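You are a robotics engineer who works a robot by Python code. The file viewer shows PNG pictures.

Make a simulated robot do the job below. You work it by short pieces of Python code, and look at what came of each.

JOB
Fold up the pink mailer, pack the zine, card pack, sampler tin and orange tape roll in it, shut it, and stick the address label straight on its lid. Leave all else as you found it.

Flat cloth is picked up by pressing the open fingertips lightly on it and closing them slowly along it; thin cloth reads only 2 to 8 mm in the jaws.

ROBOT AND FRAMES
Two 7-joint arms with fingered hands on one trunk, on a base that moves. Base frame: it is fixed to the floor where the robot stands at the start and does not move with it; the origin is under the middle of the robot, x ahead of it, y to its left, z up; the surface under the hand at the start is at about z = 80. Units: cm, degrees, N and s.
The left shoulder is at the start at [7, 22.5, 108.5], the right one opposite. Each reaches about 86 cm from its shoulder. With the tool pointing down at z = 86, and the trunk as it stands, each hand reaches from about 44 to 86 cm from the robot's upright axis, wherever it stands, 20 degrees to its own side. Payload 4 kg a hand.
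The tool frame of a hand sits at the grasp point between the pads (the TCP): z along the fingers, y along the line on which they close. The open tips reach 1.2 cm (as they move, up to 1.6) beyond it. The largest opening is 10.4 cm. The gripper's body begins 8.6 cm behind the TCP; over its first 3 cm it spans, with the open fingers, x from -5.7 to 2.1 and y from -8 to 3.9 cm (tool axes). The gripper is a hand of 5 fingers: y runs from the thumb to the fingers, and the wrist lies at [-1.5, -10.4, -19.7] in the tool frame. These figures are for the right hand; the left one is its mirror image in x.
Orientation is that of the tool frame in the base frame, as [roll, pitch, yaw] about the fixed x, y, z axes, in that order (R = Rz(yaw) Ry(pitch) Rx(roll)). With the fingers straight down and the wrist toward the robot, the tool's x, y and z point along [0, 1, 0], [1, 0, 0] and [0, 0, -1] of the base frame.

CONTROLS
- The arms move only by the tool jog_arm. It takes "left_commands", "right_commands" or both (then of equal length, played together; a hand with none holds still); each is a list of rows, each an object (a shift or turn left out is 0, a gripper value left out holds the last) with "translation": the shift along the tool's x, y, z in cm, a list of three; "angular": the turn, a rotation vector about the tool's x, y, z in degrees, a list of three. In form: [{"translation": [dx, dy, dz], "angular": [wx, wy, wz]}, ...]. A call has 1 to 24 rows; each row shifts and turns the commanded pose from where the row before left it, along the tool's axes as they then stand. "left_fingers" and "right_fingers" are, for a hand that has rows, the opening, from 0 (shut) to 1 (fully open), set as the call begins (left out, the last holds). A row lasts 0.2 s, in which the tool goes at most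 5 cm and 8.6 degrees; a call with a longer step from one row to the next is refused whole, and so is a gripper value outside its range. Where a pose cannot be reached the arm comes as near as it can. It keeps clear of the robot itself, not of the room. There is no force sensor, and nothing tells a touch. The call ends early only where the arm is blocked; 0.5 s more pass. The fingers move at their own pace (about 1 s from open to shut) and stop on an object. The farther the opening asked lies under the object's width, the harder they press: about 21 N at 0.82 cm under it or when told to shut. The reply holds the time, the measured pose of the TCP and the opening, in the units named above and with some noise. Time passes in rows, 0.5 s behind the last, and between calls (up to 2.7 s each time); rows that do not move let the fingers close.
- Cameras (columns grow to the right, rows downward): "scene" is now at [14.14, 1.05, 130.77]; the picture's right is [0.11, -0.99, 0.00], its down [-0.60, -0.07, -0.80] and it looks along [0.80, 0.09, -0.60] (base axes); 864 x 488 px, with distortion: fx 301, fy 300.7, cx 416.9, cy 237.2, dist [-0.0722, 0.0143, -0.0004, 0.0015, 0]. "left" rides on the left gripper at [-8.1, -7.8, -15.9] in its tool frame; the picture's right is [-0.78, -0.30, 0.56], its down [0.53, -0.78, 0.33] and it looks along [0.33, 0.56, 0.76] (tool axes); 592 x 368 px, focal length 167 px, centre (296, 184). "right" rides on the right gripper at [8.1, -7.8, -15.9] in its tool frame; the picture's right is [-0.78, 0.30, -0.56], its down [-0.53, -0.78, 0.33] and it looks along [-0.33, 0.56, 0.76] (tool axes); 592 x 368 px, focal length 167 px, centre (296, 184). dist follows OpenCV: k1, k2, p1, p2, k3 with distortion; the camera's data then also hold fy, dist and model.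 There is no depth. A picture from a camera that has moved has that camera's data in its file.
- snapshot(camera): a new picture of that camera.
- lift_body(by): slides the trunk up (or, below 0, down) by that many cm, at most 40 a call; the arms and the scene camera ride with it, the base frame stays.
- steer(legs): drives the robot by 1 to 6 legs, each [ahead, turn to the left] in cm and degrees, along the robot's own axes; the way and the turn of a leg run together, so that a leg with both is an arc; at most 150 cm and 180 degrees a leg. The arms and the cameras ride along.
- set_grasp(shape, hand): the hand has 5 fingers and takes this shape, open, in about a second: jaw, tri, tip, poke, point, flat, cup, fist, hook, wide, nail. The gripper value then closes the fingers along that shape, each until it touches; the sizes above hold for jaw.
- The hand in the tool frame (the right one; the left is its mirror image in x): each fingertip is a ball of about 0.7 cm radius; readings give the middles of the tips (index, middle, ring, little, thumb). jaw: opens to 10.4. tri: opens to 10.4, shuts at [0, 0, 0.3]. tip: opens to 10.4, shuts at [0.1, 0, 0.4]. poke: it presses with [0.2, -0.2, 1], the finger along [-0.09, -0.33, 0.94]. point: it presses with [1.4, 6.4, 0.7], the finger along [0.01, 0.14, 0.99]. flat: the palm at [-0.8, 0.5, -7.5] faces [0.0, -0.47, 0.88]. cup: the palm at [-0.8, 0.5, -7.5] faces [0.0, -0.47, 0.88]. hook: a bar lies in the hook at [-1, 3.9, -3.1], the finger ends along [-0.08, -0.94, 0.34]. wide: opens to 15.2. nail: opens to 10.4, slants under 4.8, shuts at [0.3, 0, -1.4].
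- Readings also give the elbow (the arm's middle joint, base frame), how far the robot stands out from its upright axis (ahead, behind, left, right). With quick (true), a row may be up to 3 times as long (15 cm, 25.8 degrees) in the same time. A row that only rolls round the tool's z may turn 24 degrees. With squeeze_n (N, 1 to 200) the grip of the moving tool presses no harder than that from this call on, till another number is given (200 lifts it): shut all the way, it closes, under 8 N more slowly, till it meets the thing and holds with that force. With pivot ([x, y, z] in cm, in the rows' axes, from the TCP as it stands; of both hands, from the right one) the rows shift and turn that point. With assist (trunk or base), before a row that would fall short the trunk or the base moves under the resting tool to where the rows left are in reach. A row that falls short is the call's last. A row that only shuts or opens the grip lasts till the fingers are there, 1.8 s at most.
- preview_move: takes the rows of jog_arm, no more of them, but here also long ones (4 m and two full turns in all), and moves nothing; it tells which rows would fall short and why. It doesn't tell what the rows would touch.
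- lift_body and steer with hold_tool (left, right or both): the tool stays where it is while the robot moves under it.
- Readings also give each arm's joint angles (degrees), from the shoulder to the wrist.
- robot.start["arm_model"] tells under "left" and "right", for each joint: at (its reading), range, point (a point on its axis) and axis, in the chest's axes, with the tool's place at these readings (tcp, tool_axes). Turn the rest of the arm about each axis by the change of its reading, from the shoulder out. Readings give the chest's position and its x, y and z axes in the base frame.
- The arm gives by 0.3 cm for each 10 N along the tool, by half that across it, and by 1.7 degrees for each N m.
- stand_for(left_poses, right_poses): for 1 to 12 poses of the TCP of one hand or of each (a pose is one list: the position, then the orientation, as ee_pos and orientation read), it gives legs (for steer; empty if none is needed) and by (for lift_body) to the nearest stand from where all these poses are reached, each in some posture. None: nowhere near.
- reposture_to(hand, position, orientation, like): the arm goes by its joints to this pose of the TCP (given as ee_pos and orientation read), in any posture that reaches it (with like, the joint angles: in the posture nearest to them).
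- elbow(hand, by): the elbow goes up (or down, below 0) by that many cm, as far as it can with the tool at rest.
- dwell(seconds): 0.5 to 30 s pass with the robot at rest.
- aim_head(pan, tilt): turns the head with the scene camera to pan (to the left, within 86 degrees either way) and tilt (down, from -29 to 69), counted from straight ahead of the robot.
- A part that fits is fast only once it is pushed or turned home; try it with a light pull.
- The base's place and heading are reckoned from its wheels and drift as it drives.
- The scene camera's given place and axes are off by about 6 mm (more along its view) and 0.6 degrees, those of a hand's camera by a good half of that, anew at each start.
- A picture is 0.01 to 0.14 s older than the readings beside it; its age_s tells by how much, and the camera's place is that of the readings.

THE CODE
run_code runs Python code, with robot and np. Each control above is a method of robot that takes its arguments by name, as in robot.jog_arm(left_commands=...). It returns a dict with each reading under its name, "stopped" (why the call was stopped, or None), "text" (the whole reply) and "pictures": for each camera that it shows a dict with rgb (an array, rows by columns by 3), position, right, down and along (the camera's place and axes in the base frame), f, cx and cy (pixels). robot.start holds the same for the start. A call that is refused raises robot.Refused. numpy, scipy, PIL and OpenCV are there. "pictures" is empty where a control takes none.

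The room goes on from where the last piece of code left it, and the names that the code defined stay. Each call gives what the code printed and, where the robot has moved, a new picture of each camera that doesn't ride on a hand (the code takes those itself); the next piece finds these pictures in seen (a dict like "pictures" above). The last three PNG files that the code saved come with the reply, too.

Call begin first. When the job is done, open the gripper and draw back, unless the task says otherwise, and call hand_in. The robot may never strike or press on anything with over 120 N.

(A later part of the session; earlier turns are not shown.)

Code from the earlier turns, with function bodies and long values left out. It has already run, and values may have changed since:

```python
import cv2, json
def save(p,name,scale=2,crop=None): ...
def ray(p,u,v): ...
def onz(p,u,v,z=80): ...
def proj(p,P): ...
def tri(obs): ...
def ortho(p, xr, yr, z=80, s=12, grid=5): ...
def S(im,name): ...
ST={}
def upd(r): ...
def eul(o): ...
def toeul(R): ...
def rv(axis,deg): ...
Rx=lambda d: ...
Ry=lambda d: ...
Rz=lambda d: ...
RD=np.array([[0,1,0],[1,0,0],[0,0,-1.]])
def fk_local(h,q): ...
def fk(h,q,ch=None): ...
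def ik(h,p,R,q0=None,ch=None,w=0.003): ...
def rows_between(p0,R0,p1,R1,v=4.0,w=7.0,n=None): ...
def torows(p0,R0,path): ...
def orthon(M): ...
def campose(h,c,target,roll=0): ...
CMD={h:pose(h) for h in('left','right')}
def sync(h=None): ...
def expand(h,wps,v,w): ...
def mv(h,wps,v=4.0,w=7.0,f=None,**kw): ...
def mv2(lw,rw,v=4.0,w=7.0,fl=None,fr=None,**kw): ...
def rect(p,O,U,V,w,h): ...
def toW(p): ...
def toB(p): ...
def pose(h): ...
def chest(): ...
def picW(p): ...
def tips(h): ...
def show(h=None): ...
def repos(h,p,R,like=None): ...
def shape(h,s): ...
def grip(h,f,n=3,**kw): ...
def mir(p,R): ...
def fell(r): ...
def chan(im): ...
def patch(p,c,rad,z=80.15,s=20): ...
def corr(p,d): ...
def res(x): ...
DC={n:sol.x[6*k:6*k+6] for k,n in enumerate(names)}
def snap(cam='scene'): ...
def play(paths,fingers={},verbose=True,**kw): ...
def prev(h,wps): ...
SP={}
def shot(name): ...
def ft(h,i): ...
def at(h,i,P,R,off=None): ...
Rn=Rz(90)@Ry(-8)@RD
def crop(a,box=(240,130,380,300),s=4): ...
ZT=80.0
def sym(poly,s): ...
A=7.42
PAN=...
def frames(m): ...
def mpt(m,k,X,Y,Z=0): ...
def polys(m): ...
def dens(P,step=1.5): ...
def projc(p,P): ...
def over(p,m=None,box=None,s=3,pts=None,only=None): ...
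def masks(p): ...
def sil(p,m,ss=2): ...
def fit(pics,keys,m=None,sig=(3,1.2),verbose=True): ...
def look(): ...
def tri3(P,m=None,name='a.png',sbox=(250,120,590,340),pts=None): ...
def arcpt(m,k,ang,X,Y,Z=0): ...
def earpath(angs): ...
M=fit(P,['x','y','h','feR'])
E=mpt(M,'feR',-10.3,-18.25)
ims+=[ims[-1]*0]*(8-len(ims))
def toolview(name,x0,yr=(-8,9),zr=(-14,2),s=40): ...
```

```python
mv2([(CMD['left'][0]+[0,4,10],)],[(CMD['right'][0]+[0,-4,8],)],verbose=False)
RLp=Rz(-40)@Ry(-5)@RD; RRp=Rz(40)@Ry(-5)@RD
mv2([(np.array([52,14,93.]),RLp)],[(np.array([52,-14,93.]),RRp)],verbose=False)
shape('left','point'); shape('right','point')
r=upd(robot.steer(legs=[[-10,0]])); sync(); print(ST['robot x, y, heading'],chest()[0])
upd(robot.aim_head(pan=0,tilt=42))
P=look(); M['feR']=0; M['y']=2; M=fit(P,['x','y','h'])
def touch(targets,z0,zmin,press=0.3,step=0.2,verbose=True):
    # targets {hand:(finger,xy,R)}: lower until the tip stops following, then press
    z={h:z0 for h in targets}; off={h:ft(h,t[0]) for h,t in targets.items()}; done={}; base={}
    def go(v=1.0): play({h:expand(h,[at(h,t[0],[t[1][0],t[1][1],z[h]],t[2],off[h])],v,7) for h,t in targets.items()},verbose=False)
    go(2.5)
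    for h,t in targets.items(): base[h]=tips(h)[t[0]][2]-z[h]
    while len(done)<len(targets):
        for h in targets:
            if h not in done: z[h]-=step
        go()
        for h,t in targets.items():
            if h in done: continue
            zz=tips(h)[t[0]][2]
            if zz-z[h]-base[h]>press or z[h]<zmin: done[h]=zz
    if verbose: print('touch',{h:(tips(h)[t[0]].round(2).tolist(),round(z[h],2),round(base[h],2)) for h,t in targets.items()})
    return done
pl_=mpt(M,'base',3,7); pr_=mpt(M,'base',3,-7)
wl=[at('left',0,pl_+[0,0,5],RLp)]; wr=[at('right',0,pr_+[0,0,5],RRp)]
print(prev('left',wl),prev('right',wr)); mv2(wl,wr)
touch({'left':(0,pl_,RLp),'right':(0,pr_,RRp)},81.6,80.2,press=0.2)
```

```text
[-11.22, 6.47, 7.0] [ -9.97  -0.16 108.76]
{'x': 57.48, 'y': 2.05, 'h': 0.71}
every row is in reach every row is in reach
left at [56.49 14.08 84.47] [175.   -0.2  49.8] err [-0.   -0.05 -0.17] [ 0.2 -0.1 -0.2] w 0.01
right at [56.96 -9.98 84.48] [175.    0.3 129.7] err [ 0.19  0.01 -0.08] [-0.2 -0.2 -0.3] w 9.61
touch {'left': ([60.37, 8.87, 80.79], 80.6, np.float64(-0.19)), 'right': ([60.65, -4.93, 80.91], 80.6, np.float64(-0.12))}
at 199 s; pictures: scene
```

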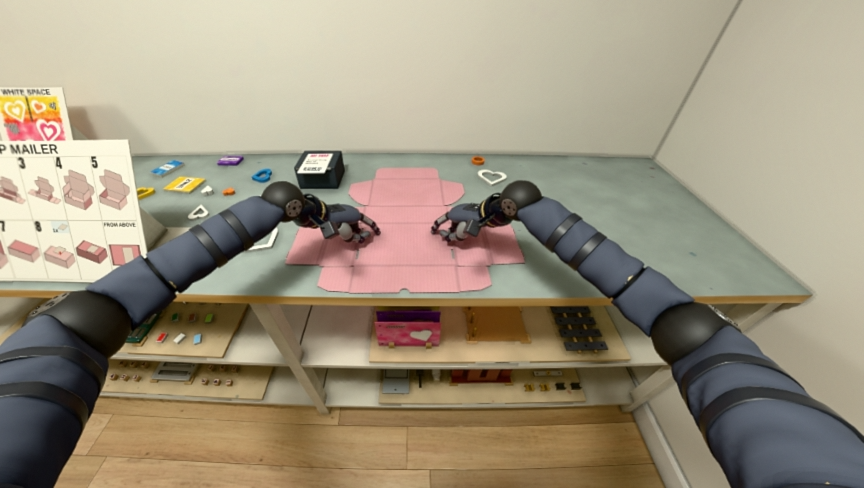

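```python
print(ST['right_fingertips'],ST['left_fingertips'])
d=np.array([-11.5,-2.5,0])
mv2([(CMD['left'][0]+d,)],[(CMD['right'][0]+d,)],v=0.8)
P=look(); M['x']-=11.5; M['y']-=2.5; M=fit(P,['x','y','h']); tri3(P,M,sbox=(250,150,590,370))
```

```text
[[1.38, 6.29, -0.07], [-0.98, -0.72, -5.65], [-2.38, -1.03, -6.23], [-3.77, -0.96, -6.71], [1.77, 3.12, -2.73]] [[-1.36, 6.43, 0.04], [0.99, -0.72, -5.8], [2.5, -0.98, -6.27], [3.69, -0.88, -6.69], [-1.88, 3.14, -2.68]]
left at [44.84 11.6  80.12] [174.3   0.3  50. ] err [-0.16 -0.03  0.03] [-0.7 -0.3  0. ] w 9.6
right at [ 45.58 -12.5   80.17] [174.5  -0.1 129.9] err [ 0.31 -0.01  0.16] [ 0.4 -0.3 -0.1] w 9.59
{'x': 49.31, 'y': 0.8, 'h': 2.48}
at 202 s; pictures: scene, a.png
```

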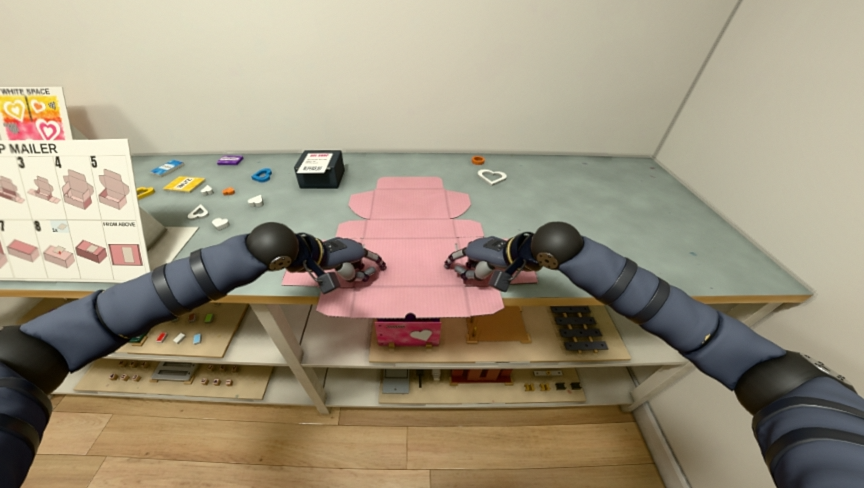

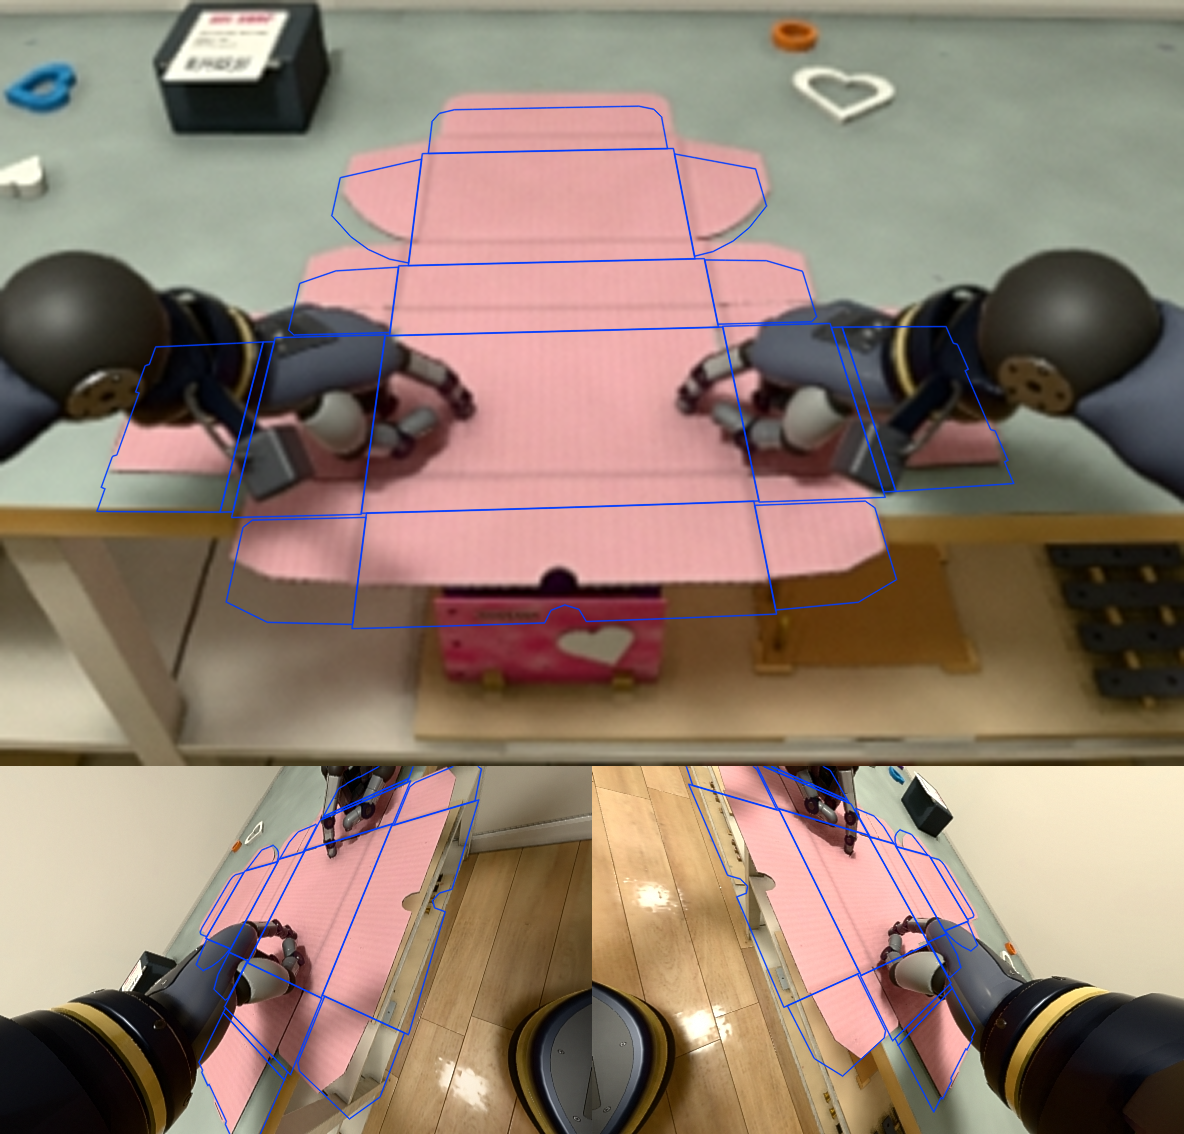

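```python
MCP=np.array([[0.9,3.3,-7.7],[-1.1,3.4,-7.9],[-3.0,3.0,-8.0],[-4.7,2.3,-8.4],[0.9,-2.8,-9.5]])
FL=np.array([[4.5,2.5,1.7],[4.7,2.6,1.7],[4.4,2.5,1.7],[3.6,2.0,1.6],[4.7,3.3,2.1]])
def finger_pts(i,tip):
    b=MCP[i]; d=tip-b; L=np.linalg.norm(d); u=d/L
    ax=np.array([1.,0,0])*(1 if i<4 else -1)
    n=np.cross(u,ax); n/=np.linalg.norm(n)   # bulge side: back of the finger
    best=None
    for a in np.radians(np.arange(0,125,2.5)):
        k=0.75 if i<4 else 1.4
        if a*k>1.5: a2=1.5
        else: a2=a*k
        an=np.array([0,a,a+a2]); pts=np.cumsum(FL[i][:,None]*np.c_[np.cos(an),np.sin(an)],0)
        e=abs(np.linalg.norm(pts[-1])-L)
        if best is None or e<best[0]: best=(e,pts)
    pts=best[1]; sc=L/np.linalg.norm(pts[-1]); ph=np.arctan2(pts[-1][1],pts[-1][0])
    q=pts@np.array([[np.cos(ph),-np.sin(ph)],[np.sin(ph),np.cos(ph)]])*sc
    return [b]+[b+u*x-n*y for x,y in q]
def hand_spheres(h,ftips=None):
    f=np.array(ST[h+'_fingertips'] if ftips is None else ftips,float).copy()
    if h=='left': f[:,0]*=-1
    out=[]
    def cap(a,b,r0,r1,tag):
        a=np.array(a,float);b=np.array(b,float);n=max(1,int(np.linalg.norm(b-a)/(0.8*min(r0,r1))))
        for t in np.linspace(0,1,n+1): out.append((*(a+(b-a)*t),r0+(r1-r0)*t,tag))
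    for i in range(5):
        p=finger_pts(i,f[i]); rr=[.85,.78,.7,.7] if i<4 else [1.5,1.1,.85,.85]
        for j in range(3): cap(p[j],p[j+1],rr[j],rr[j+1],i)
    for i in range(4): cap(MCP[i]+[-(i-1.5)*-0.2,-1,-0.6],[-0.3-i*0.8,-4.5,-11.5],1.5,1.7,5)
    cap([-1.5,-6.6,-14.7],[-1.5,-10.4,-19.7],3.3,4.0,6)
    cap([0,-8.5,-17],[8.1,-8.2,-16.6],0.9,0.9,7); cap([8.3,-8.3,-16.7],[8.4,-8.4,-16.8],2.3,2.3,7)
    o=np.array(out)
    if h=='left': o[:,0]*=-1
    return o
def world_spheres(h,pR=None,hs=None):
    p,R=pR or pose(h); o=(hand_spheres(h) if hs is None else hs).copy(); o[:,:3]=o[:,:3]@R.T+p; return o
def robot_spheres():
    out=[]
    for h in('left','right'):
        o=world_spheres(h); out.append(o)
        p,R=pose(h); w=p+R@np.array([1.5 if h=='left' else -1.5,-10.4,-19.7]); e=toW(ST[h+'_elbow'])
        out.append(np.array([[*(w+(e-w)*t),4.3+t,8] for t in np.linspace(0,1,14)]))
    return np.vstack(out)
def snap(cam='scene'):
    p=corr(picW(robot.snapshot(camera=cam)['pictures'][cam]),DC[cam]); p['rs']=robot_spheres(); p['cam']=cam; return p
def robmask(p,pad=0.35):
    H,Wd=p['rgb'].shape[:2]; im=np.zeros((H,Wd),np.uint8); o=p['rs']
    if p['cam']!='scene': o=o[np.linalg.norm(o[:,:3]-p['position'],axis=1)>o[:,3]+1.5]
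    rng=np.random.RandomState(0); U=rng.randn(40,3); U/=np.linalg.norm(U,axis=1)[:,None]
    for s in o:
        Q=s[:3]+U*(s[3]+pad); Qc=Q-p['position']; dd=Qc@p['along']; Q=Q[dd>0.45*np.linalg.norm(Qc,axis=1)] if 'dist' in p else Q[dd>0.3]
        if len(Q)>3: cv2.fillConvexPoly(im,cv2.convexHull(np.clip(proj(p,Q),-2000,2000).astype(np.int32)),1)
    return im>0
def masks(p):
    im=p['rgb'].astype(np.float32); r,g,b=im[...,0],im[...,1],im[...,2]
    c=(r-g)/(r+g+20); br=im.max(-1); y=(g-b)/(g+20)
    pink=np.clip((c-0.02)/0.09,0,1)*np.clip((0.2-y)/0.08,0,1)*np.clip((y+0.25)/0.1,0,1)
    valid=(br>60)&~robmask(p)
    return pink,valid
def fit(pics,keys,m=None,sig=(6,3,1.2),verbose=True):
    m=dict(m or M); MK=[masks(p) for p in pics]
    steps0=np.array([0.15 if k in'xyz' and len(k)==1 else 0.4 if k in('h','rx','ry') else 1.5 for k in keys])
    for sg in sig:
        steps=steps0*max(1,sg/2)
        def res(x):
            mm=dict(m); mm.update(zip(keys,x)); out=[]
            for p,(pk,va) in zip(pics,MK):
                d=(sil(p,mm)-pk)*va; out.append(cv2.GaussianBlur(d,(0,0),sg)[::2,::2].ravel())
            return np.concatenate(out)
        x=np.array([m[k] for k in keys],float)
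        for it in range(12):
            r0=res(x); J=np.stack([(res(x+np.eye(len(x))[i]*steps[i])-res(x-np.eye(len(x))[i]*steps[i]))/2 for i in range(len(x))],1)
            dx=-np.linalg.solve(J.T@J+0.05*np.eye(len(x)),J.T@r0); dx=np.clip(dx,-5,5); x=x+dx*steps
            if abs(dx).max()<0.1: break
        m.update(zip(keys,map(float,x)))
    if verbose: print({k:round(m[k],2) for k in keys})
    return m
P=look(); M=fit(P,['x','y','h'])
ims=[]
for p in P:
    pk,va=masks(p); im=over(p,M,None,1); im[~va]=(im[~va]*0.5+[0,100,0]).astype(np.uint8); ims.append(im)
S(np.vstack([np.pad(ims[0],((0,0),(0,1184-864),(0,0))),np.hstack(ims[1:])]),'a.png')
print(finger_pts(0,np.array([.1,2.92,-1.41])),finger_pts(4,np.array([.17,-3.02,-1.57])))
```

```text
{'x': 51.52, 'y': 0.79, 'h': 1.26}
[array([ 0.9,  3.3, -7.7]), array([ 0.45,  5.78, -3.98]), array([ 0.16,  4.57, -1.82]), array([ 0.1 ,  2.92, -1.41])] [array([ 0.9, -2.8, -9.5]), array([ 0.54, -5.45, -5.62]), array([ 0.24, -4.97, -2.36]), array([ 0.17, -3.02, -1.57])]
at 202 s; pictures: a.png
```

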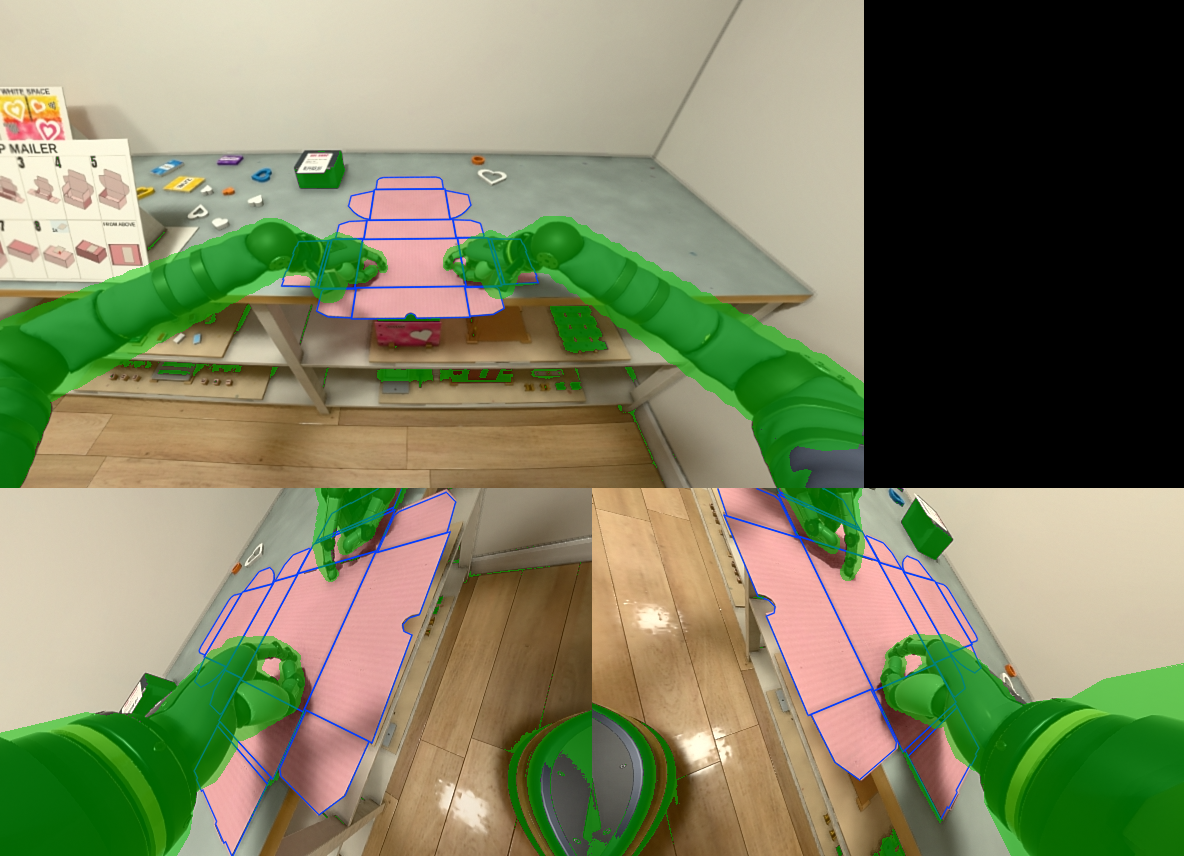

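```python
from matplotlib.path import Path as MPath
```

```text
Traceback (most recent call last):
  File "code29", line 2, in <module>
    from matplotlib.path import Path as MPath
ModuleNotFoundError: No module named 'matplotlib'
at 202 s; pictures: none, as the robot has not moved
```

```python
XE=41.6
def polydist(Q,poly):
    poly=np.array(poly,float); a=poly; b=np.roll(poly,-1,0); q=Q[:,None,:2]
    t=np.clip(((q-a)*(b-a)).sum(-1)/((b-a)**2).sum(-1),0,1); d=np.linalg.norm(q-(a+t[...,None]*(b-a)),axis=-1).min(1)
    c=((a[:,1]>q[...,1])!=(b[:,1]>q[...,1]))&(q[...,0]<(b[:,0]-a[:,0])*(q[...,1]-a[:,1])/(b[:,1]-a[:,1]+1e-12)+a[:,0])
    d[c.sum(1)%2==1]=0
    return np.hypot(d,Q[:,2])
TAG=['idx','mid','ring','lit','thumb','palm','wrist','cam','arm']
def clear(o,m,thr=0.5,other=None):
    out={}; F=frames(m)
    def add(k,d):
        for t in np.unique(o[:,4]):
            dd=d[o[:,4]==t].min()
            if dd<thr: out[k+':'+TAG[int(t)]]=round(float(dd),1)
    for k in PAN:
        R,t=F[k]; add(k,polydist((o[:,:3]-t)@R,PAN[k][3])-o[:,3]-0.08)
    dx=XE-o[:,0]; dz=o[:,2]-ZT
    add('table',np.where((dx>0)&(dz>0),np.hypot(dx,dz),np.maximum(dx,dz))-o[:,3])
    if other is not None: add('other',(np.linalg.norm(o[:,None,:3]-other[None,:,:3],axis=-1)-other[None,:,3]).min(1)-o[:,3]-1.0)
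    return out
def W(m,**kw): mm=dict(m); mm.update(kw); return mm
mv2([(CMD['left'][0]+[0,0,4],)],[(CMD['right'][0]+[0,0,4],)],verbose=False)
RLh=Rz(-90)@Ry(-3)@RD
ph=mpt(M,'base',2.0,5.0)
Rf=Rz(15)@Ry(-28)@RD
wl=[at('left',0,ph+[0,0,4],RLh)]; wr=[(np.array([34,-8,88.]),Rf)]
print(prev('left',wl),prev('right',wr)); mv2(wl,wr)
shape('right','nail'); grip('right',0.42,verbose=False)
touch({'left':(0,ph,RLh)},81.6,80.2,press=0.2)
hs=hand_spheres('right')
def frontpose(a):
    r=np.interp(a,[20,70],[6.4,5.5]); R=Rz(15)@Ry(-np.interp(a,[0,60,130],[28,15,5]))@RD
    return at('right',4,arcpt(M,'front',a,-A-r,-5,-0.95),R)
for a in [0,10,20,40,60,90,120,140]:
    print(a,frontpose(a)[0],clear(world_spheres('right',frontpose(a),hs),W(M,front=a),other=world_spheres('left')))
print(prev('right',[frontpose(a) for a in range(0,141,10)]))
```

```text
every row is in reach right hand would fall short: row 1 (row 1: joint 4 at its end (1 is at the shoulder); short by 1.0 cm and 2.0 degrees; the last pose is in reach with the trunk moved by 5.0 cm; with assist the robot looks for a place from which the rows are in reach)
NOTE: ['right hand out of reach, approached as far as the arm can: row 5 (row 5: joint 4 at its end (1 is at the shoulder); short by 1.0 cm and 2.0 degrees)']
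STOPPED: None
left at [51.02 11.85 83.85] [176.2  -0.2  18.6] err [-3.8  -0.21 -0.02] [-0.8 -0.3 18.6] w 9.6
right at [35.   -8.28 87.62] [153.7   0.  106.7] err [ 1.   -0.28 -0.38] [-0.5  1.6  1.7] w 9.59
touch {'left': ([53.48, 5.84, 80.83], 80.6, np.float64(-0.08))}
0 [41.09 -3.75 79.28] {'front:thumb': 0.0}
10 [41.02 -3.75 80.27] {'front:thumb': 0.0}
20 [41.15 -3.75 81.27] {'front:thumb': 0.0}
40 [42.22 -3.73 82.87] {'front:thumb': 0.0}
60 [43.76 -3.71 83.91] {'front:thumb': 0.0}
90 [46.41 -3.66 84.72] {'front:thumb': 0.0}
120 [49.21 -3.62 84.22] {'front:thumb': 0.0}
140 [50.86 -3.59 83.17] {'front:thumb': 0.0}
every row is in reach
at 211 s; pictures: scene
```

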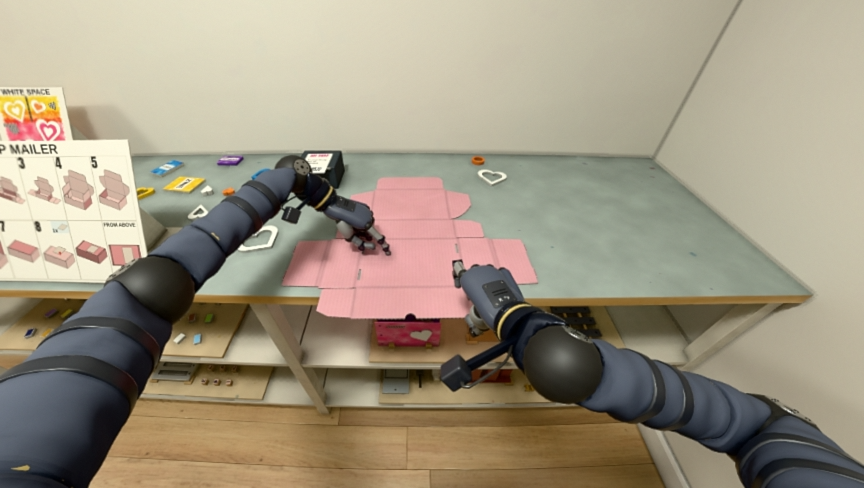

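```python
p0,R0=frontpose(-2)
wr=[(p0+[-2.5,0,3],R0),(p0+[-2.5,0,0],R0),(p0,R0)]
print(prev('right',wr)); r=mv('right',wr,v=1.5)
if not r.get('bad'):
    mv('right',[frontpose(a) for a in range(5,101,5)])
    P=look(); M=fit(P,['x','y','h','front'],W(M,front=100)); tri3(P,M,'a.png',sbox=(250,150,590,370))
    mv('right',[frontpose(a) for a in range(95,49,-5)])
    P=look(); M=fit(P,['x','y','h','front'],W(M,front=70)); tri3(P,M,'b.png',sbox=(250,150,590,370))
```

```text
every row is in reach
right at [41.14 -3.72 79.02] [152.1   0.1 105.3] err [ 0.01  0.03 -0.03] [-0.1  0.1  0.3] w 4.29
right at [47.26 -3.62 84.82] [170.3   0.  105.1] err [-0.1   0.02  0.09] [ 0.1 -0.4  0.1] w 4.35
{'x': 53.08, 'y': 0.94, 'h': 7.26, 'front': 73.02}
right at [44.95 -4.75 83.55] [162.7   0.4 105.2] err [-0.09  0.03  0.02] [-0.4 -0.2  0.2] w 4.33
{'x': 53.68, 'y': 1.12, 'h': 11.77, 'front': 44.61}
at 221 s; pictures: scene, a.png, b.png
```

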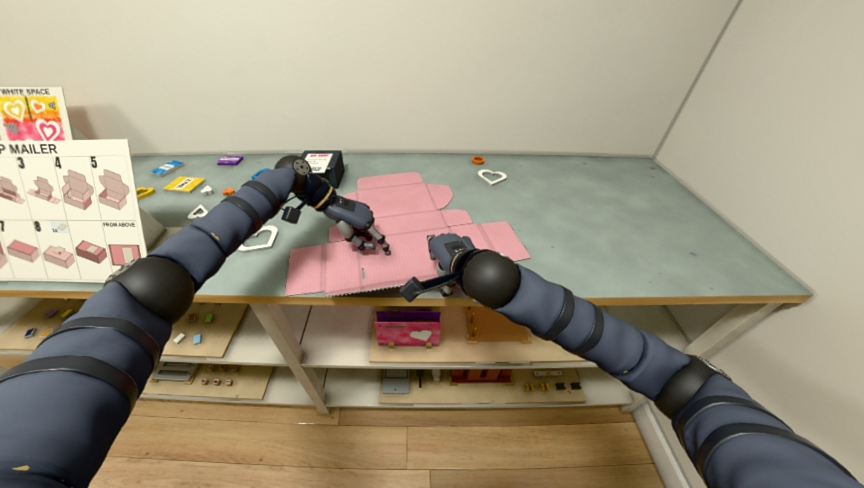

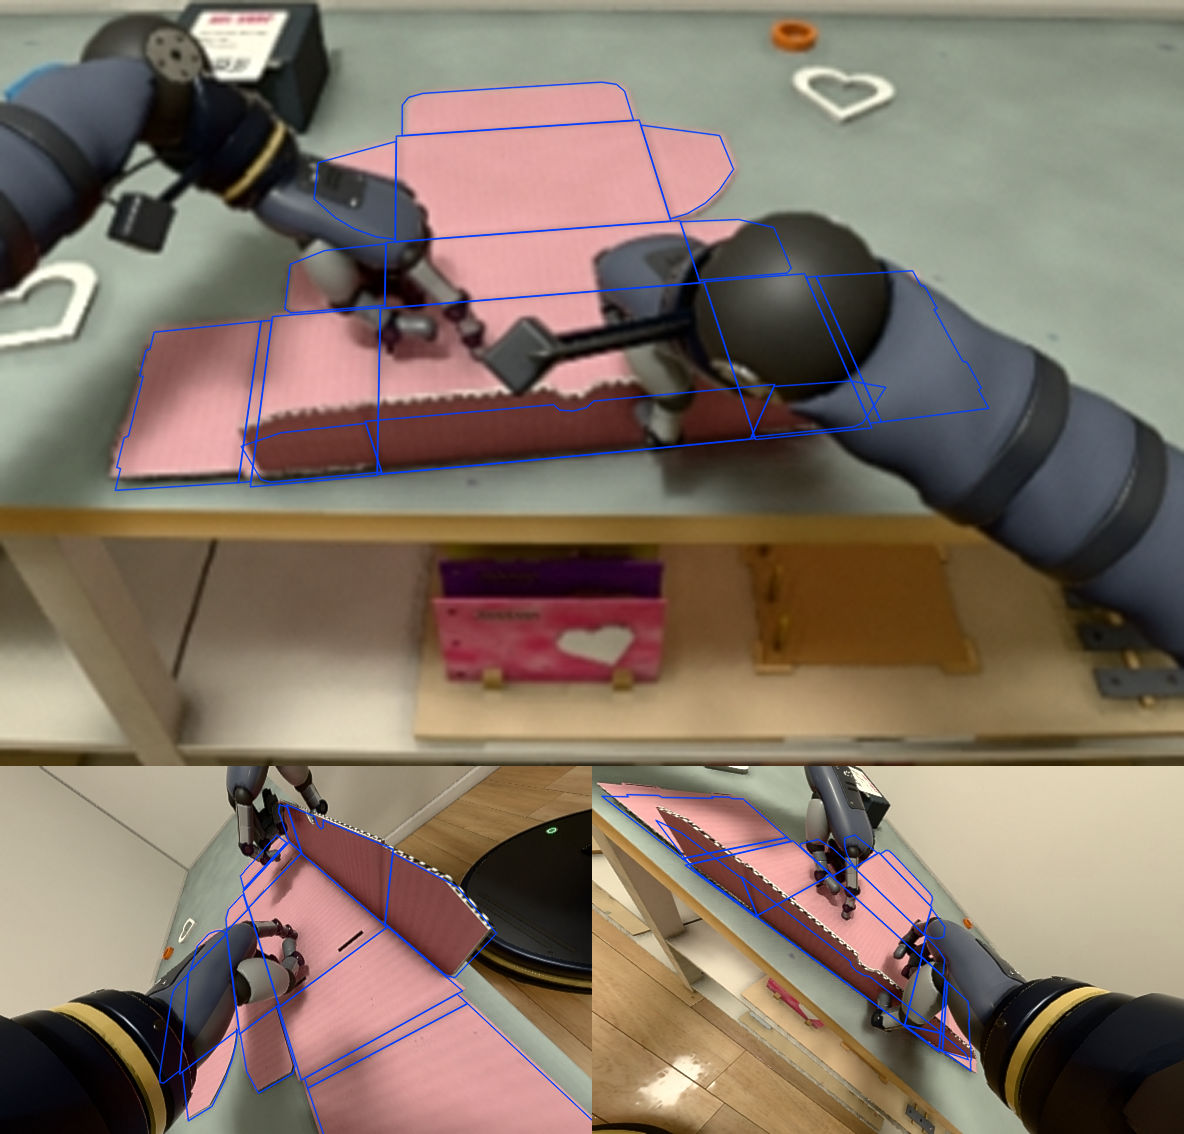

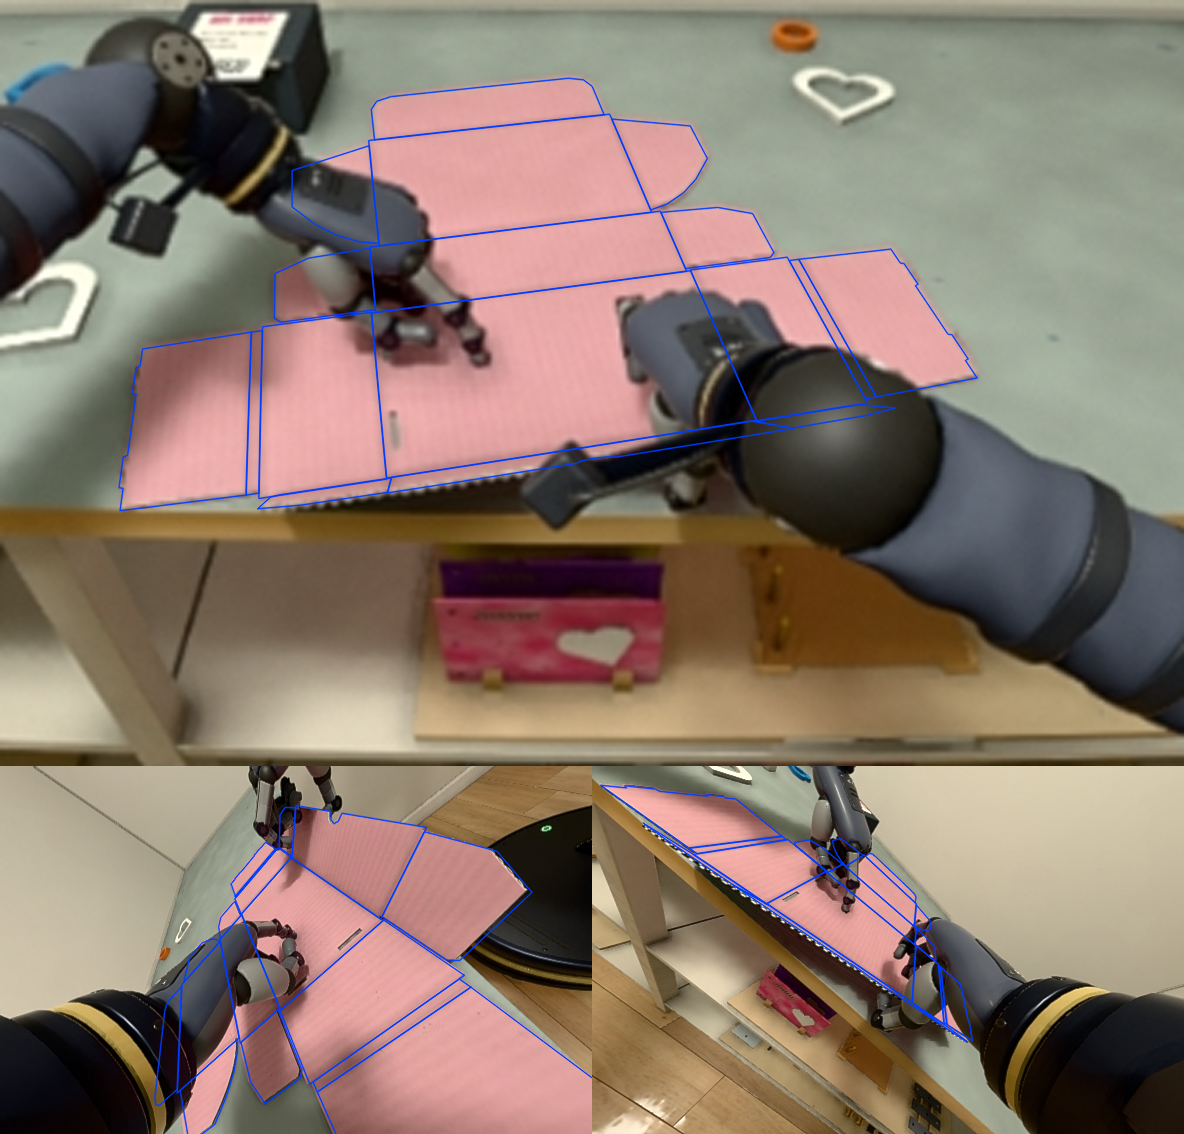

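```python
print(clear(world_spheres('right'),M,1.5)); print(tips('left')[0],pose('left')[0]-CMD['left'][0])
mv('right',[(CMD['right'][0]+[-1.8,0,-0.6],)],v=0.8)
P=look(); M=fit(P,['x','y','h','front']); print(clear(world_spheres('right'),M,1.5))
upd(robot.dwell(seconds=3))
P=look(); M=fit(P,['x','y','h','front','feL','feR']); tri3(P,M,'a.png',sbox=(250,150,590,370))
```

```text
{'front:thumb': 0.2}
[53.54  5.96 80.93] [0.07 0.08 0.22]
right at [43.33 -4.71 82.97] [162.7   0.4 105.2] err [0.09 0.07 0.04] [-0.4 -0.2  0.2] w 4.33
{'x': 53.71, 'y': 1.12, 'h': 11.77, 'front': 44.22}
{'front:mid': 0.4, 'front:ring': 0.5, 'front:lit': 1.4}
{'x': 53.67, 'y': 1.14, 'h': 11.7, 'front': 41.86, 'feL': 8.0, 'feR': 4.73}
at 225 s; pictures: scene, a.png
```

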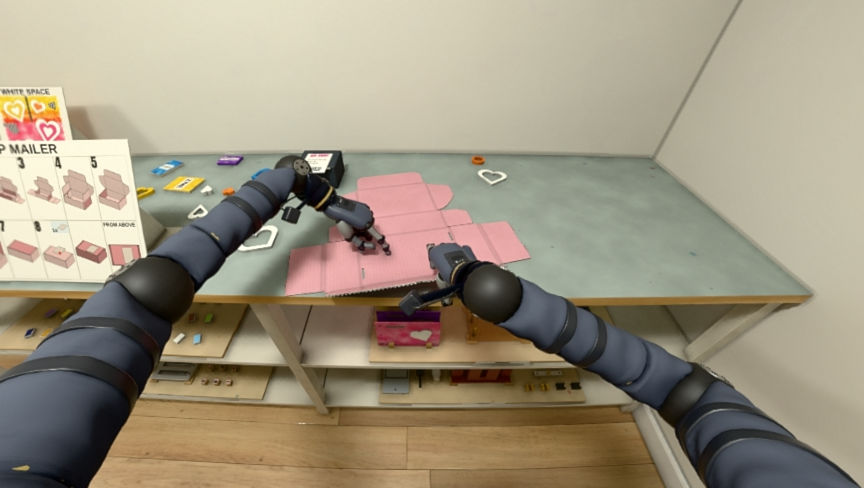

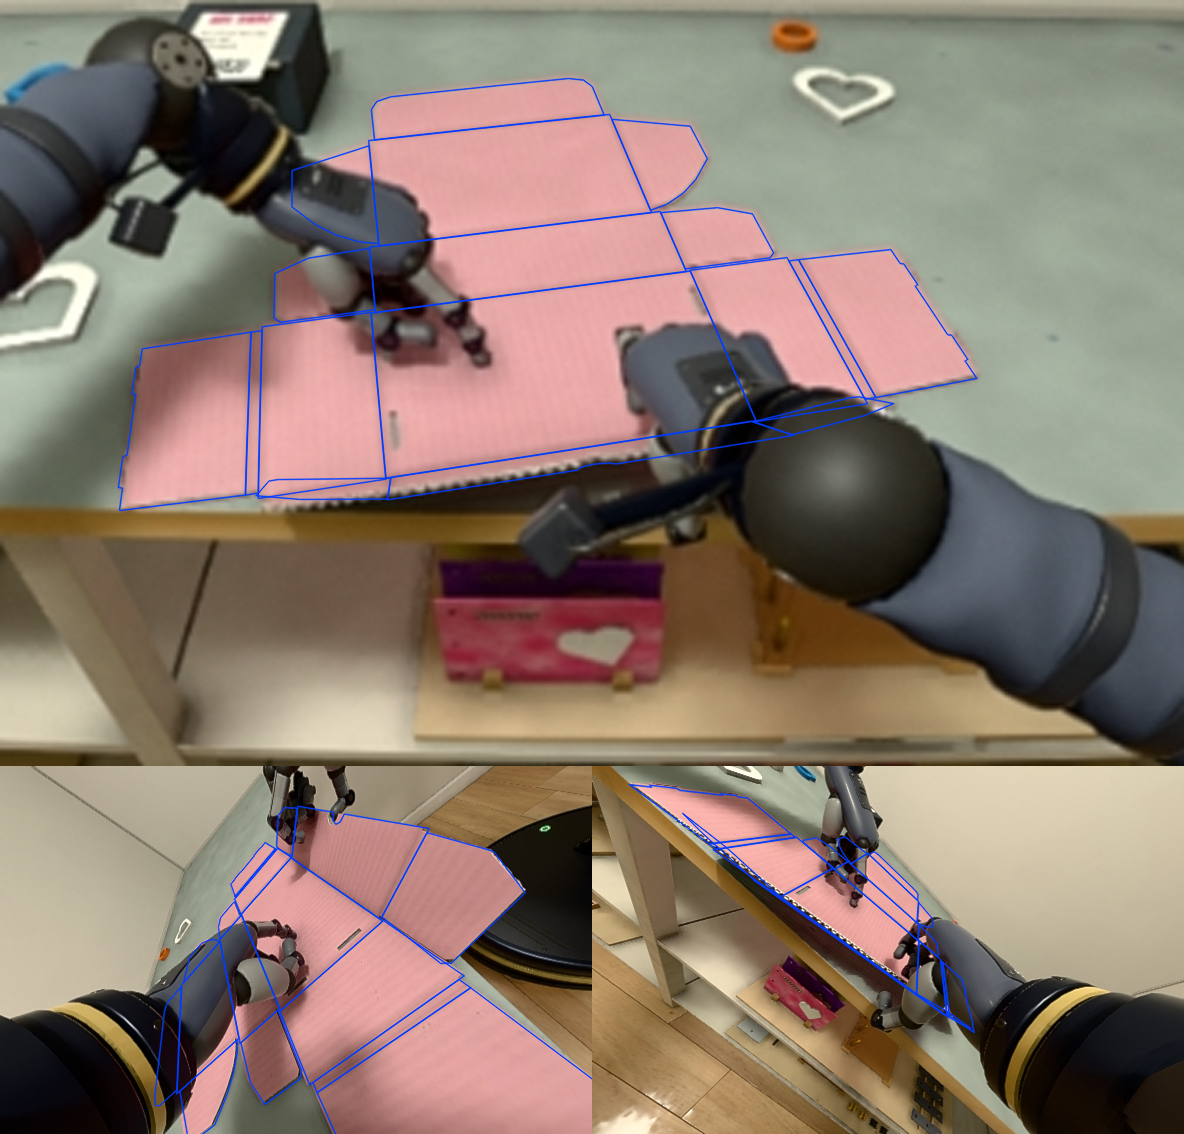

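```python
M['feL']=M['feR']=0; M['front']=43
def tilt(m,phi):
    mm=dict(m); c=mpt(m,'base',A,0); mm['ry']=phi; mm['back']=phi
    o=c-Rz(m['h'])@Ry(phi)@np.array([A,0,0]); mm['x'],mm['y'],mm['z']=o; return mm
RM=Rz(M['h'])
hsL=hand_spheres('left'); hsR=hand_spheres('right')
def tiltpose(phi):
    R=RM@Rz(10)@Ry(-np.interp(phi,[0,40,80],[20,12,5]))@RD
    return at('right',4,mpt(tilt(M,phi),'front',-A-5.8,-2.5,-0.95),R)
for yaw in(-105,-120):
    RLb=RM@Rz(yaw)@Ry(-3)@RD; hp=at('left',0,mpt(M,'back',A+5.5,0,0.8),RLb)
    print(yaw,prev('left',[(hp[0]+[0,0,4],RLb),hp]))
    oL=world_spheres('left',hp,hsL)
    for phi in[0,20,40,60,70,80]:
        print(phi,clear(oL,tilt(M,phi),1.0),'|',clear(world_spheres('right',tiltpose(phi),hsR),tilt(M,phi),0.7,other=oL))
print(prev('right',[tiltpose(a) for a in range(0,81,10)]))
```

```text
-105 left hand would fall short: row 1, 2 (row 1: the arm is stretched; short by 9.7 cm and 2.0 degrees; no clear posture reaches the last pose from here; it does with the base 20.0 cm ahead and 0.0 to the left; with assist the robot looks for a place from which the rows are in reach)
0 {'back:idx': 0.0, 'table:idx': 0.3} | {'front:thumb': 0.0}
20 {'back:idx': 0.0, 'table:idx': 0.3} | {'front:thumb': 0.0}
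40 {'back:idx': 0.0, 'table:idx': 0.3} | {'front:thumb': 0.0}
60 {'back:idx': 0.0, 'table:idx': 0.3} | {'front:thumb': 0.0}
70 {'back:idx': 0.0, 'table:idx': 0.3} | {'front:thumb': 0.0}
80 {'back:idx': 0.0, 'feL:cam': 0.9, 'table:idx': 0.3} | {'front:thumb': 0.0}
-120 left hand would fall short: row 1, 2 (row 1: the arm is stretched; short by 12.0 cm and 14.0 degrees; no clear posture reaches the last pose from here; it does with the base 20.0 cm ahead and 0.0 to the left; with assist the robot looks for a place from which the rows are in reach)
0 {'back:idx': 0.0, 'table:idx': 0.3} | {'front:thumb': 0.0}
20 {'back:idx': 0.0, 'table:idx': 0.3} | {'front:thumb': 0.0}
40 {'back:idx': 0.0, 'table:idx': 0.3} | {'front:thumb': 0.0}
60 {'back:idx': 0.0, 'table:idx': 0.3} | {'front:thumb': 0.0}
70 {'back:idx': 0.0, 'table:idx': 0.3} | {'front:thumb': 0.0}
80 {'back:idx': 0.0, 'table:idx': 0.3} | {'front:thumb': 0.0}
every row is in reach
at 225 s; pictures: scene
```

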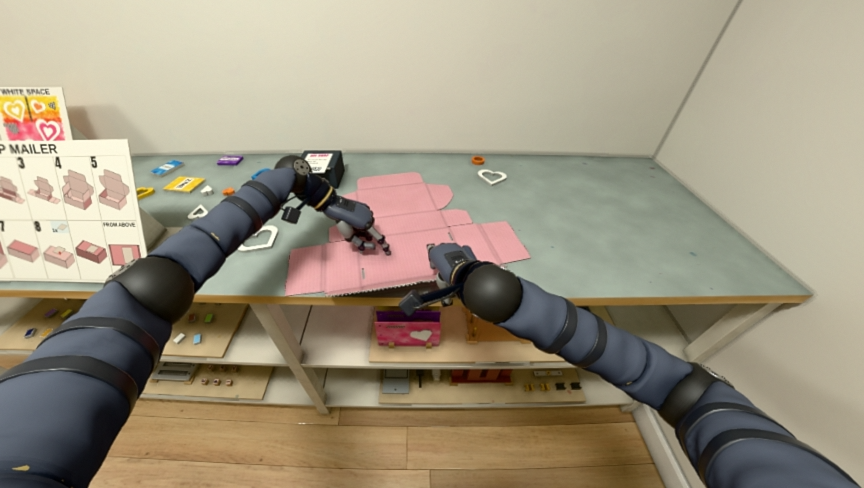

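```python
def tiltpose(phi,Y=6.5,off=-0.95):
    R=RM@Rz(5)@Ry(-np.interp(phi,[0,40,80],[16,12,5]))@RD
    return at('right',4,mpt(tilt(M,phi),'front',-A-5.8,Y,off),R)
def chk(h,wps,m=None,thr=0.4,v=1.0,ftips=None,other=True):
    m=m or M; hs=hand_spheres(h,ftips); worst={}
    oo=world_spheres('left' if h=='right' else 'right') if other else None
    for pR in expand(h,wps,v,5):
        for k,d in clear(world_spheres(h,pR,hs),m,thr,oo).items(): worst[k]=min(worst.get(k,9),d)
    return worst
mv('left',[(CMD['left'][0]+[0,0,3],),(CMD['left'][0]+[3,14,9],Rz(-75)@RD)],verbose=False)
wr=[tiltpose(0,-6,-1.8),tiltpose(0,6.5,-1.8)]
print(chk('right',wr),prev('right',wr))
mv('right',wr,v=2)
r=upd(robot.steer(legs=[[9,0]],hold_tool='both')); print(r['text'][-420:]); sync(); show()
P=look(); M=fit(P,['x','y','h','front']); RM=Rz(M['h'])
RLb=RM@Rz(-100)@Ry(-3)@RD; hp=at('left',0,mpt(M,'back',A+5.5,8.5,0.8),RLb)
print(prev('left',[(hp[0]+[0,0,4],RLb),hp])); print(prev('right',[tiltpose(a) for a in range(0,81,10)]))
```

```text
{} every row is in reach
right at [42.89  5.83 82.12] [163.8   0.2 106.5] err [-0.01  0.02 -0.07] [-0.1 -0.2 -0.2] w 4.33
.58, -0.77, -6.02], [0.04, -3.01, -1.49]]
right_joint angles: [41.7, 12.6, -70.5, 124.3, -1.2, -96.6, 59.7]
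right_elbow: [30.3, -16.19, 84.63]
trunk travel left (down, up): [-58.2, 35.8]
robot x, y, heading: [-2.11, 7.62, 7.0]
stands out: [65.4, 27.0, 54.2, 35.2]
chest position: [-2.26, 7.77, 108.76]
chest axes: [[0.9925, 0.1225, -0.0001], [-0.1225, 0.9925, -0.0001], [0.0001, 0.0001, 1.0]]
head pan, tilt: [0.1, 42.1]
left [57.98 25.91 89.31] [-179.7    0.    14.6] w 0.0 point q [ 73.3  50.3 -62.1  77.3 105.1 -78.9 -52. ] elb [ 28.05  46.76 103.4 ]
right [43.    5.83 82.13] [163.8   0.2 106.4] w 4.33 nail q [ 41.7  12.6 -70.5 124.3  -1.2 -96.6  59.7] elb [ 28.54 -27.79  84.63]
{'x': 53.78, 'y': 1.03, 'h': 11.82, 'front': 44.63}
every row is in reach
every row is in reach
at 231 s; pictures: scene
```

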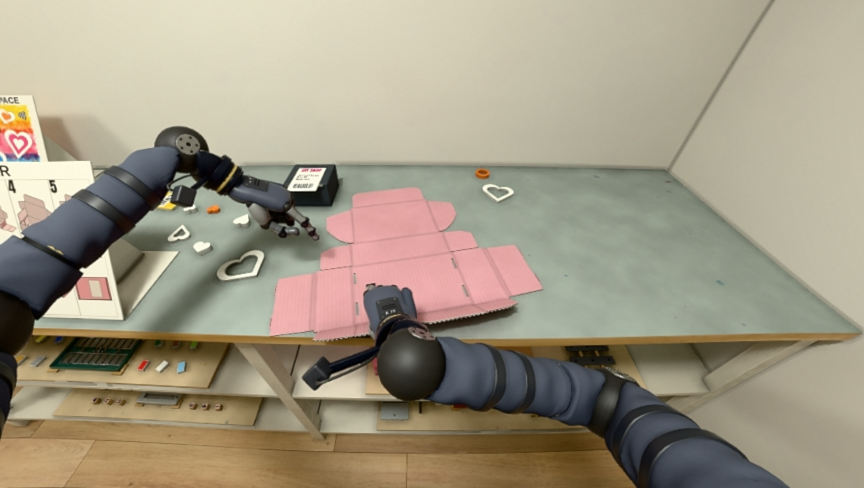

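```python
r=upd(robot.elbow(hand='right',by=25)); show('right'); sync('right')
mv('left',[(hp[0]+[0,0,4],RLb)])
touch({'left':(0,mpt(M,'back',A+5.5,8.5),RLb)},81.6,80.2,press=0.25)
show()
def arm_spheres(h):
    p,R=pose(h); w=p+R@np.array([1.5 if h=='left' else -1.5,-10.4,-19.7]); e=toW(ST[h+'_elbow'])
    return np.array([[*(w+(e-w)*t),4.0+t,8] for t in np.linspace(0,1,14)])
oL=np.vstack([world_spheres('left'),arm_spheres('left')])
for phi in[0,40,60,70,80,85]:
    print(phi,clear(oL,tilt(M,phi),1.5),'|',clear(world_spheres('right',tiltpose(phi),hsR),tilt(M,phi),0.7,other=oL))
```

```text
right [43.01  5.82 82.12] [163.8   0.1 106.5] w 4.33 nail q [  94.2   10.2 -114.3  124.5   26.9  -83.9  112.4] elb [ 38.96 -26.86 109.86]
left at [66.02 18.42 84.66] [176.9   0.1   1.8] err [0.13 0.07 0.02] [-0.1  0.1 -0. ] w 0.0
touch {'left': ([64.79, 12.16, 80.82], 80.4, np.float64(-0.03))}
left [65.99 18.42 80.33] [176.5  -0.    1.9] w 0.0 point q [ 73.   23.1 -62.4  36.4 104.2 -81.9 -81.5] elb [ 36.3   33.7  100.72]
right [42.96  5.82 82.14] [163.8   0.2 106.4] w 4.33 nail q [  93.6   10.1 -114.8  124.2   26.2  -83.8  112.5] elb [ 38.96 -26.69 109.9 ]
0 {'back:idx': -0.1, 'lid:idx': 1.1, 'table:idx': 0.1} | {'front:thumb': 0.0}
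40 {'back:idx': -0.1, 'lid:idx': 1.1, 'table:idx': 0.1} | {'front:thumb': 0.0}
60 {'back:idx': -0.1, 'lid:idx': 1.1, 'table:idx': 0.1} | {'front:thumb': 0.0}
70 {'back:idx': -0.1, 'lid:idx': 1.1, 'table:idx': 0.1} | {'front:thumb': 0.0}
80 {'back:idx': -0.1, 'lid:idx': 1.1, 'table:idx': 0.1} | {'front:thumb': 0.0}
85 {'back:idx': -0.1, 'lid:idx': 1.1, 'iL:cam': 1.1, 'table:idx': 0.1} | {'front:thumb': 0.0}
at 238 s; pictures: scene
```

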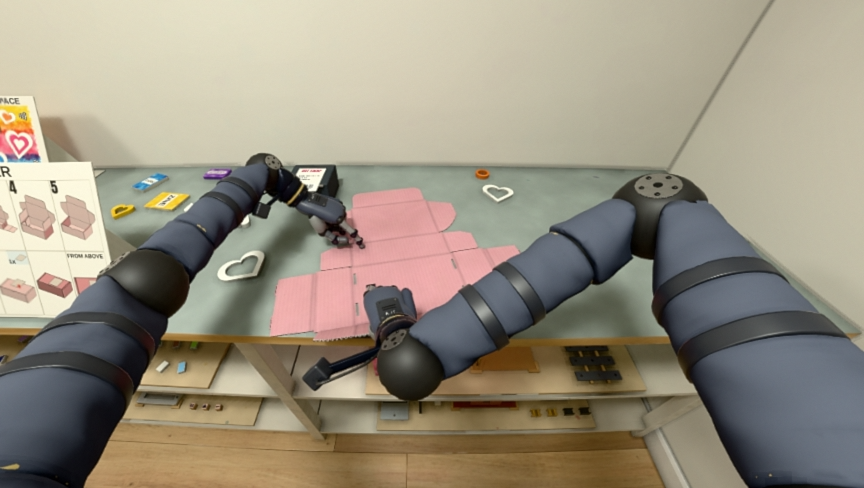

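```python
M0=dict(M)
mv('right',[tiltpose(0)]+[tiltpose(a) for a in np.arange(2.5,40.1,2.5)]); show('right')
P=look(); tri3(P,tilt(M0,40),sbox=(220,130,600,370))
```

```text
right at [50.05  7.24 94.61] [167.9   0.3 107. ] err [-0.2   0.06  0.07] [-0.3 -0.2  0.2] w 4.33
right [50.05  7.24 94.61] [167.9   0.3 107. ] w 4.33 nail q [ 106.3   14.1 -100.9  111.9   51.7  -73.1   91.2] elb [ 37.18 -28.97 118.05]
at 242 s; pictures: scene, a.png
```

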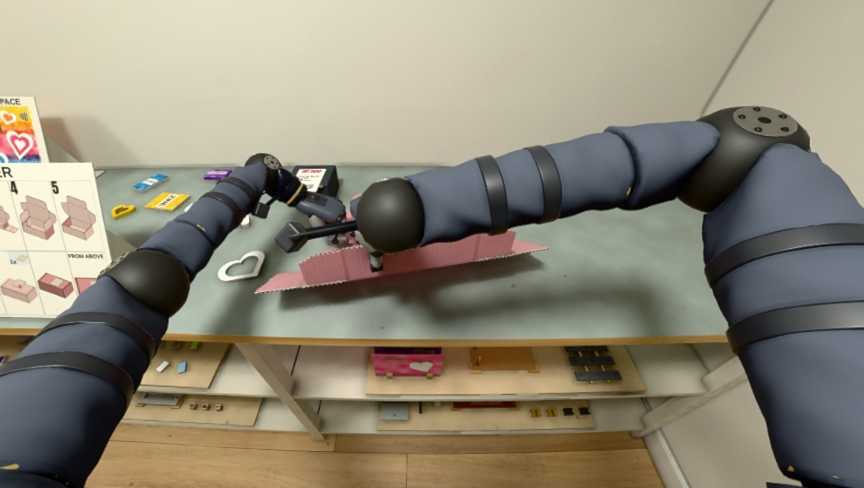

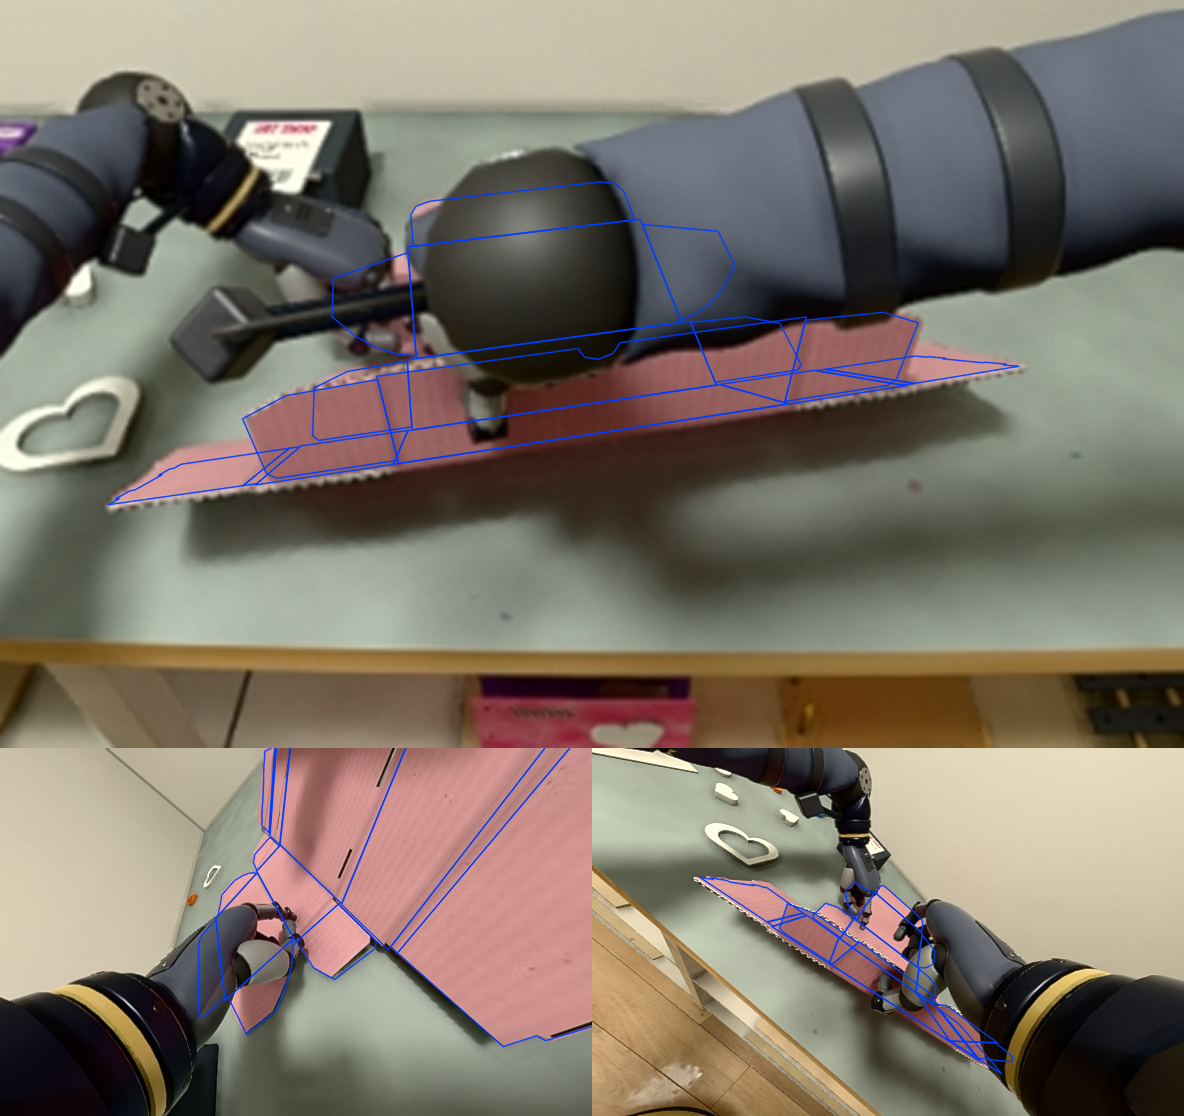

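```python
mv('right',[tiltpose(a) for a in np.arange(42,84.1,2)]); show('right')
P=look(); M1=fit(P,['x','y','z','h','ry','back','front'],tilt(M0,84),sig=(3,1.2)); tri3(P,M1,sbox=(220,110,600,350))
```

```text
right at [64.05 10.08 98.81] [175.    0.1 106.7] err [ 0.04  0.03 -0.  ] [-0.1 -0.  -0.1] w 4.33
right [64.05 10.08 98.81] [175.    0.1 106.7] w 4.33 nail q [104.8   2.5 -96.1  68.6  71.9 -64.1  56.4] elb [ 38.22 -22.16 116.33]
{'x': 59.97, 'y': 2.22, 'z': 87.61, 'h': 11.83, 'ry': 81.14, 'back': 81.34, 'front': 54.89}
at 247 s; pictures: scene, a.png
```

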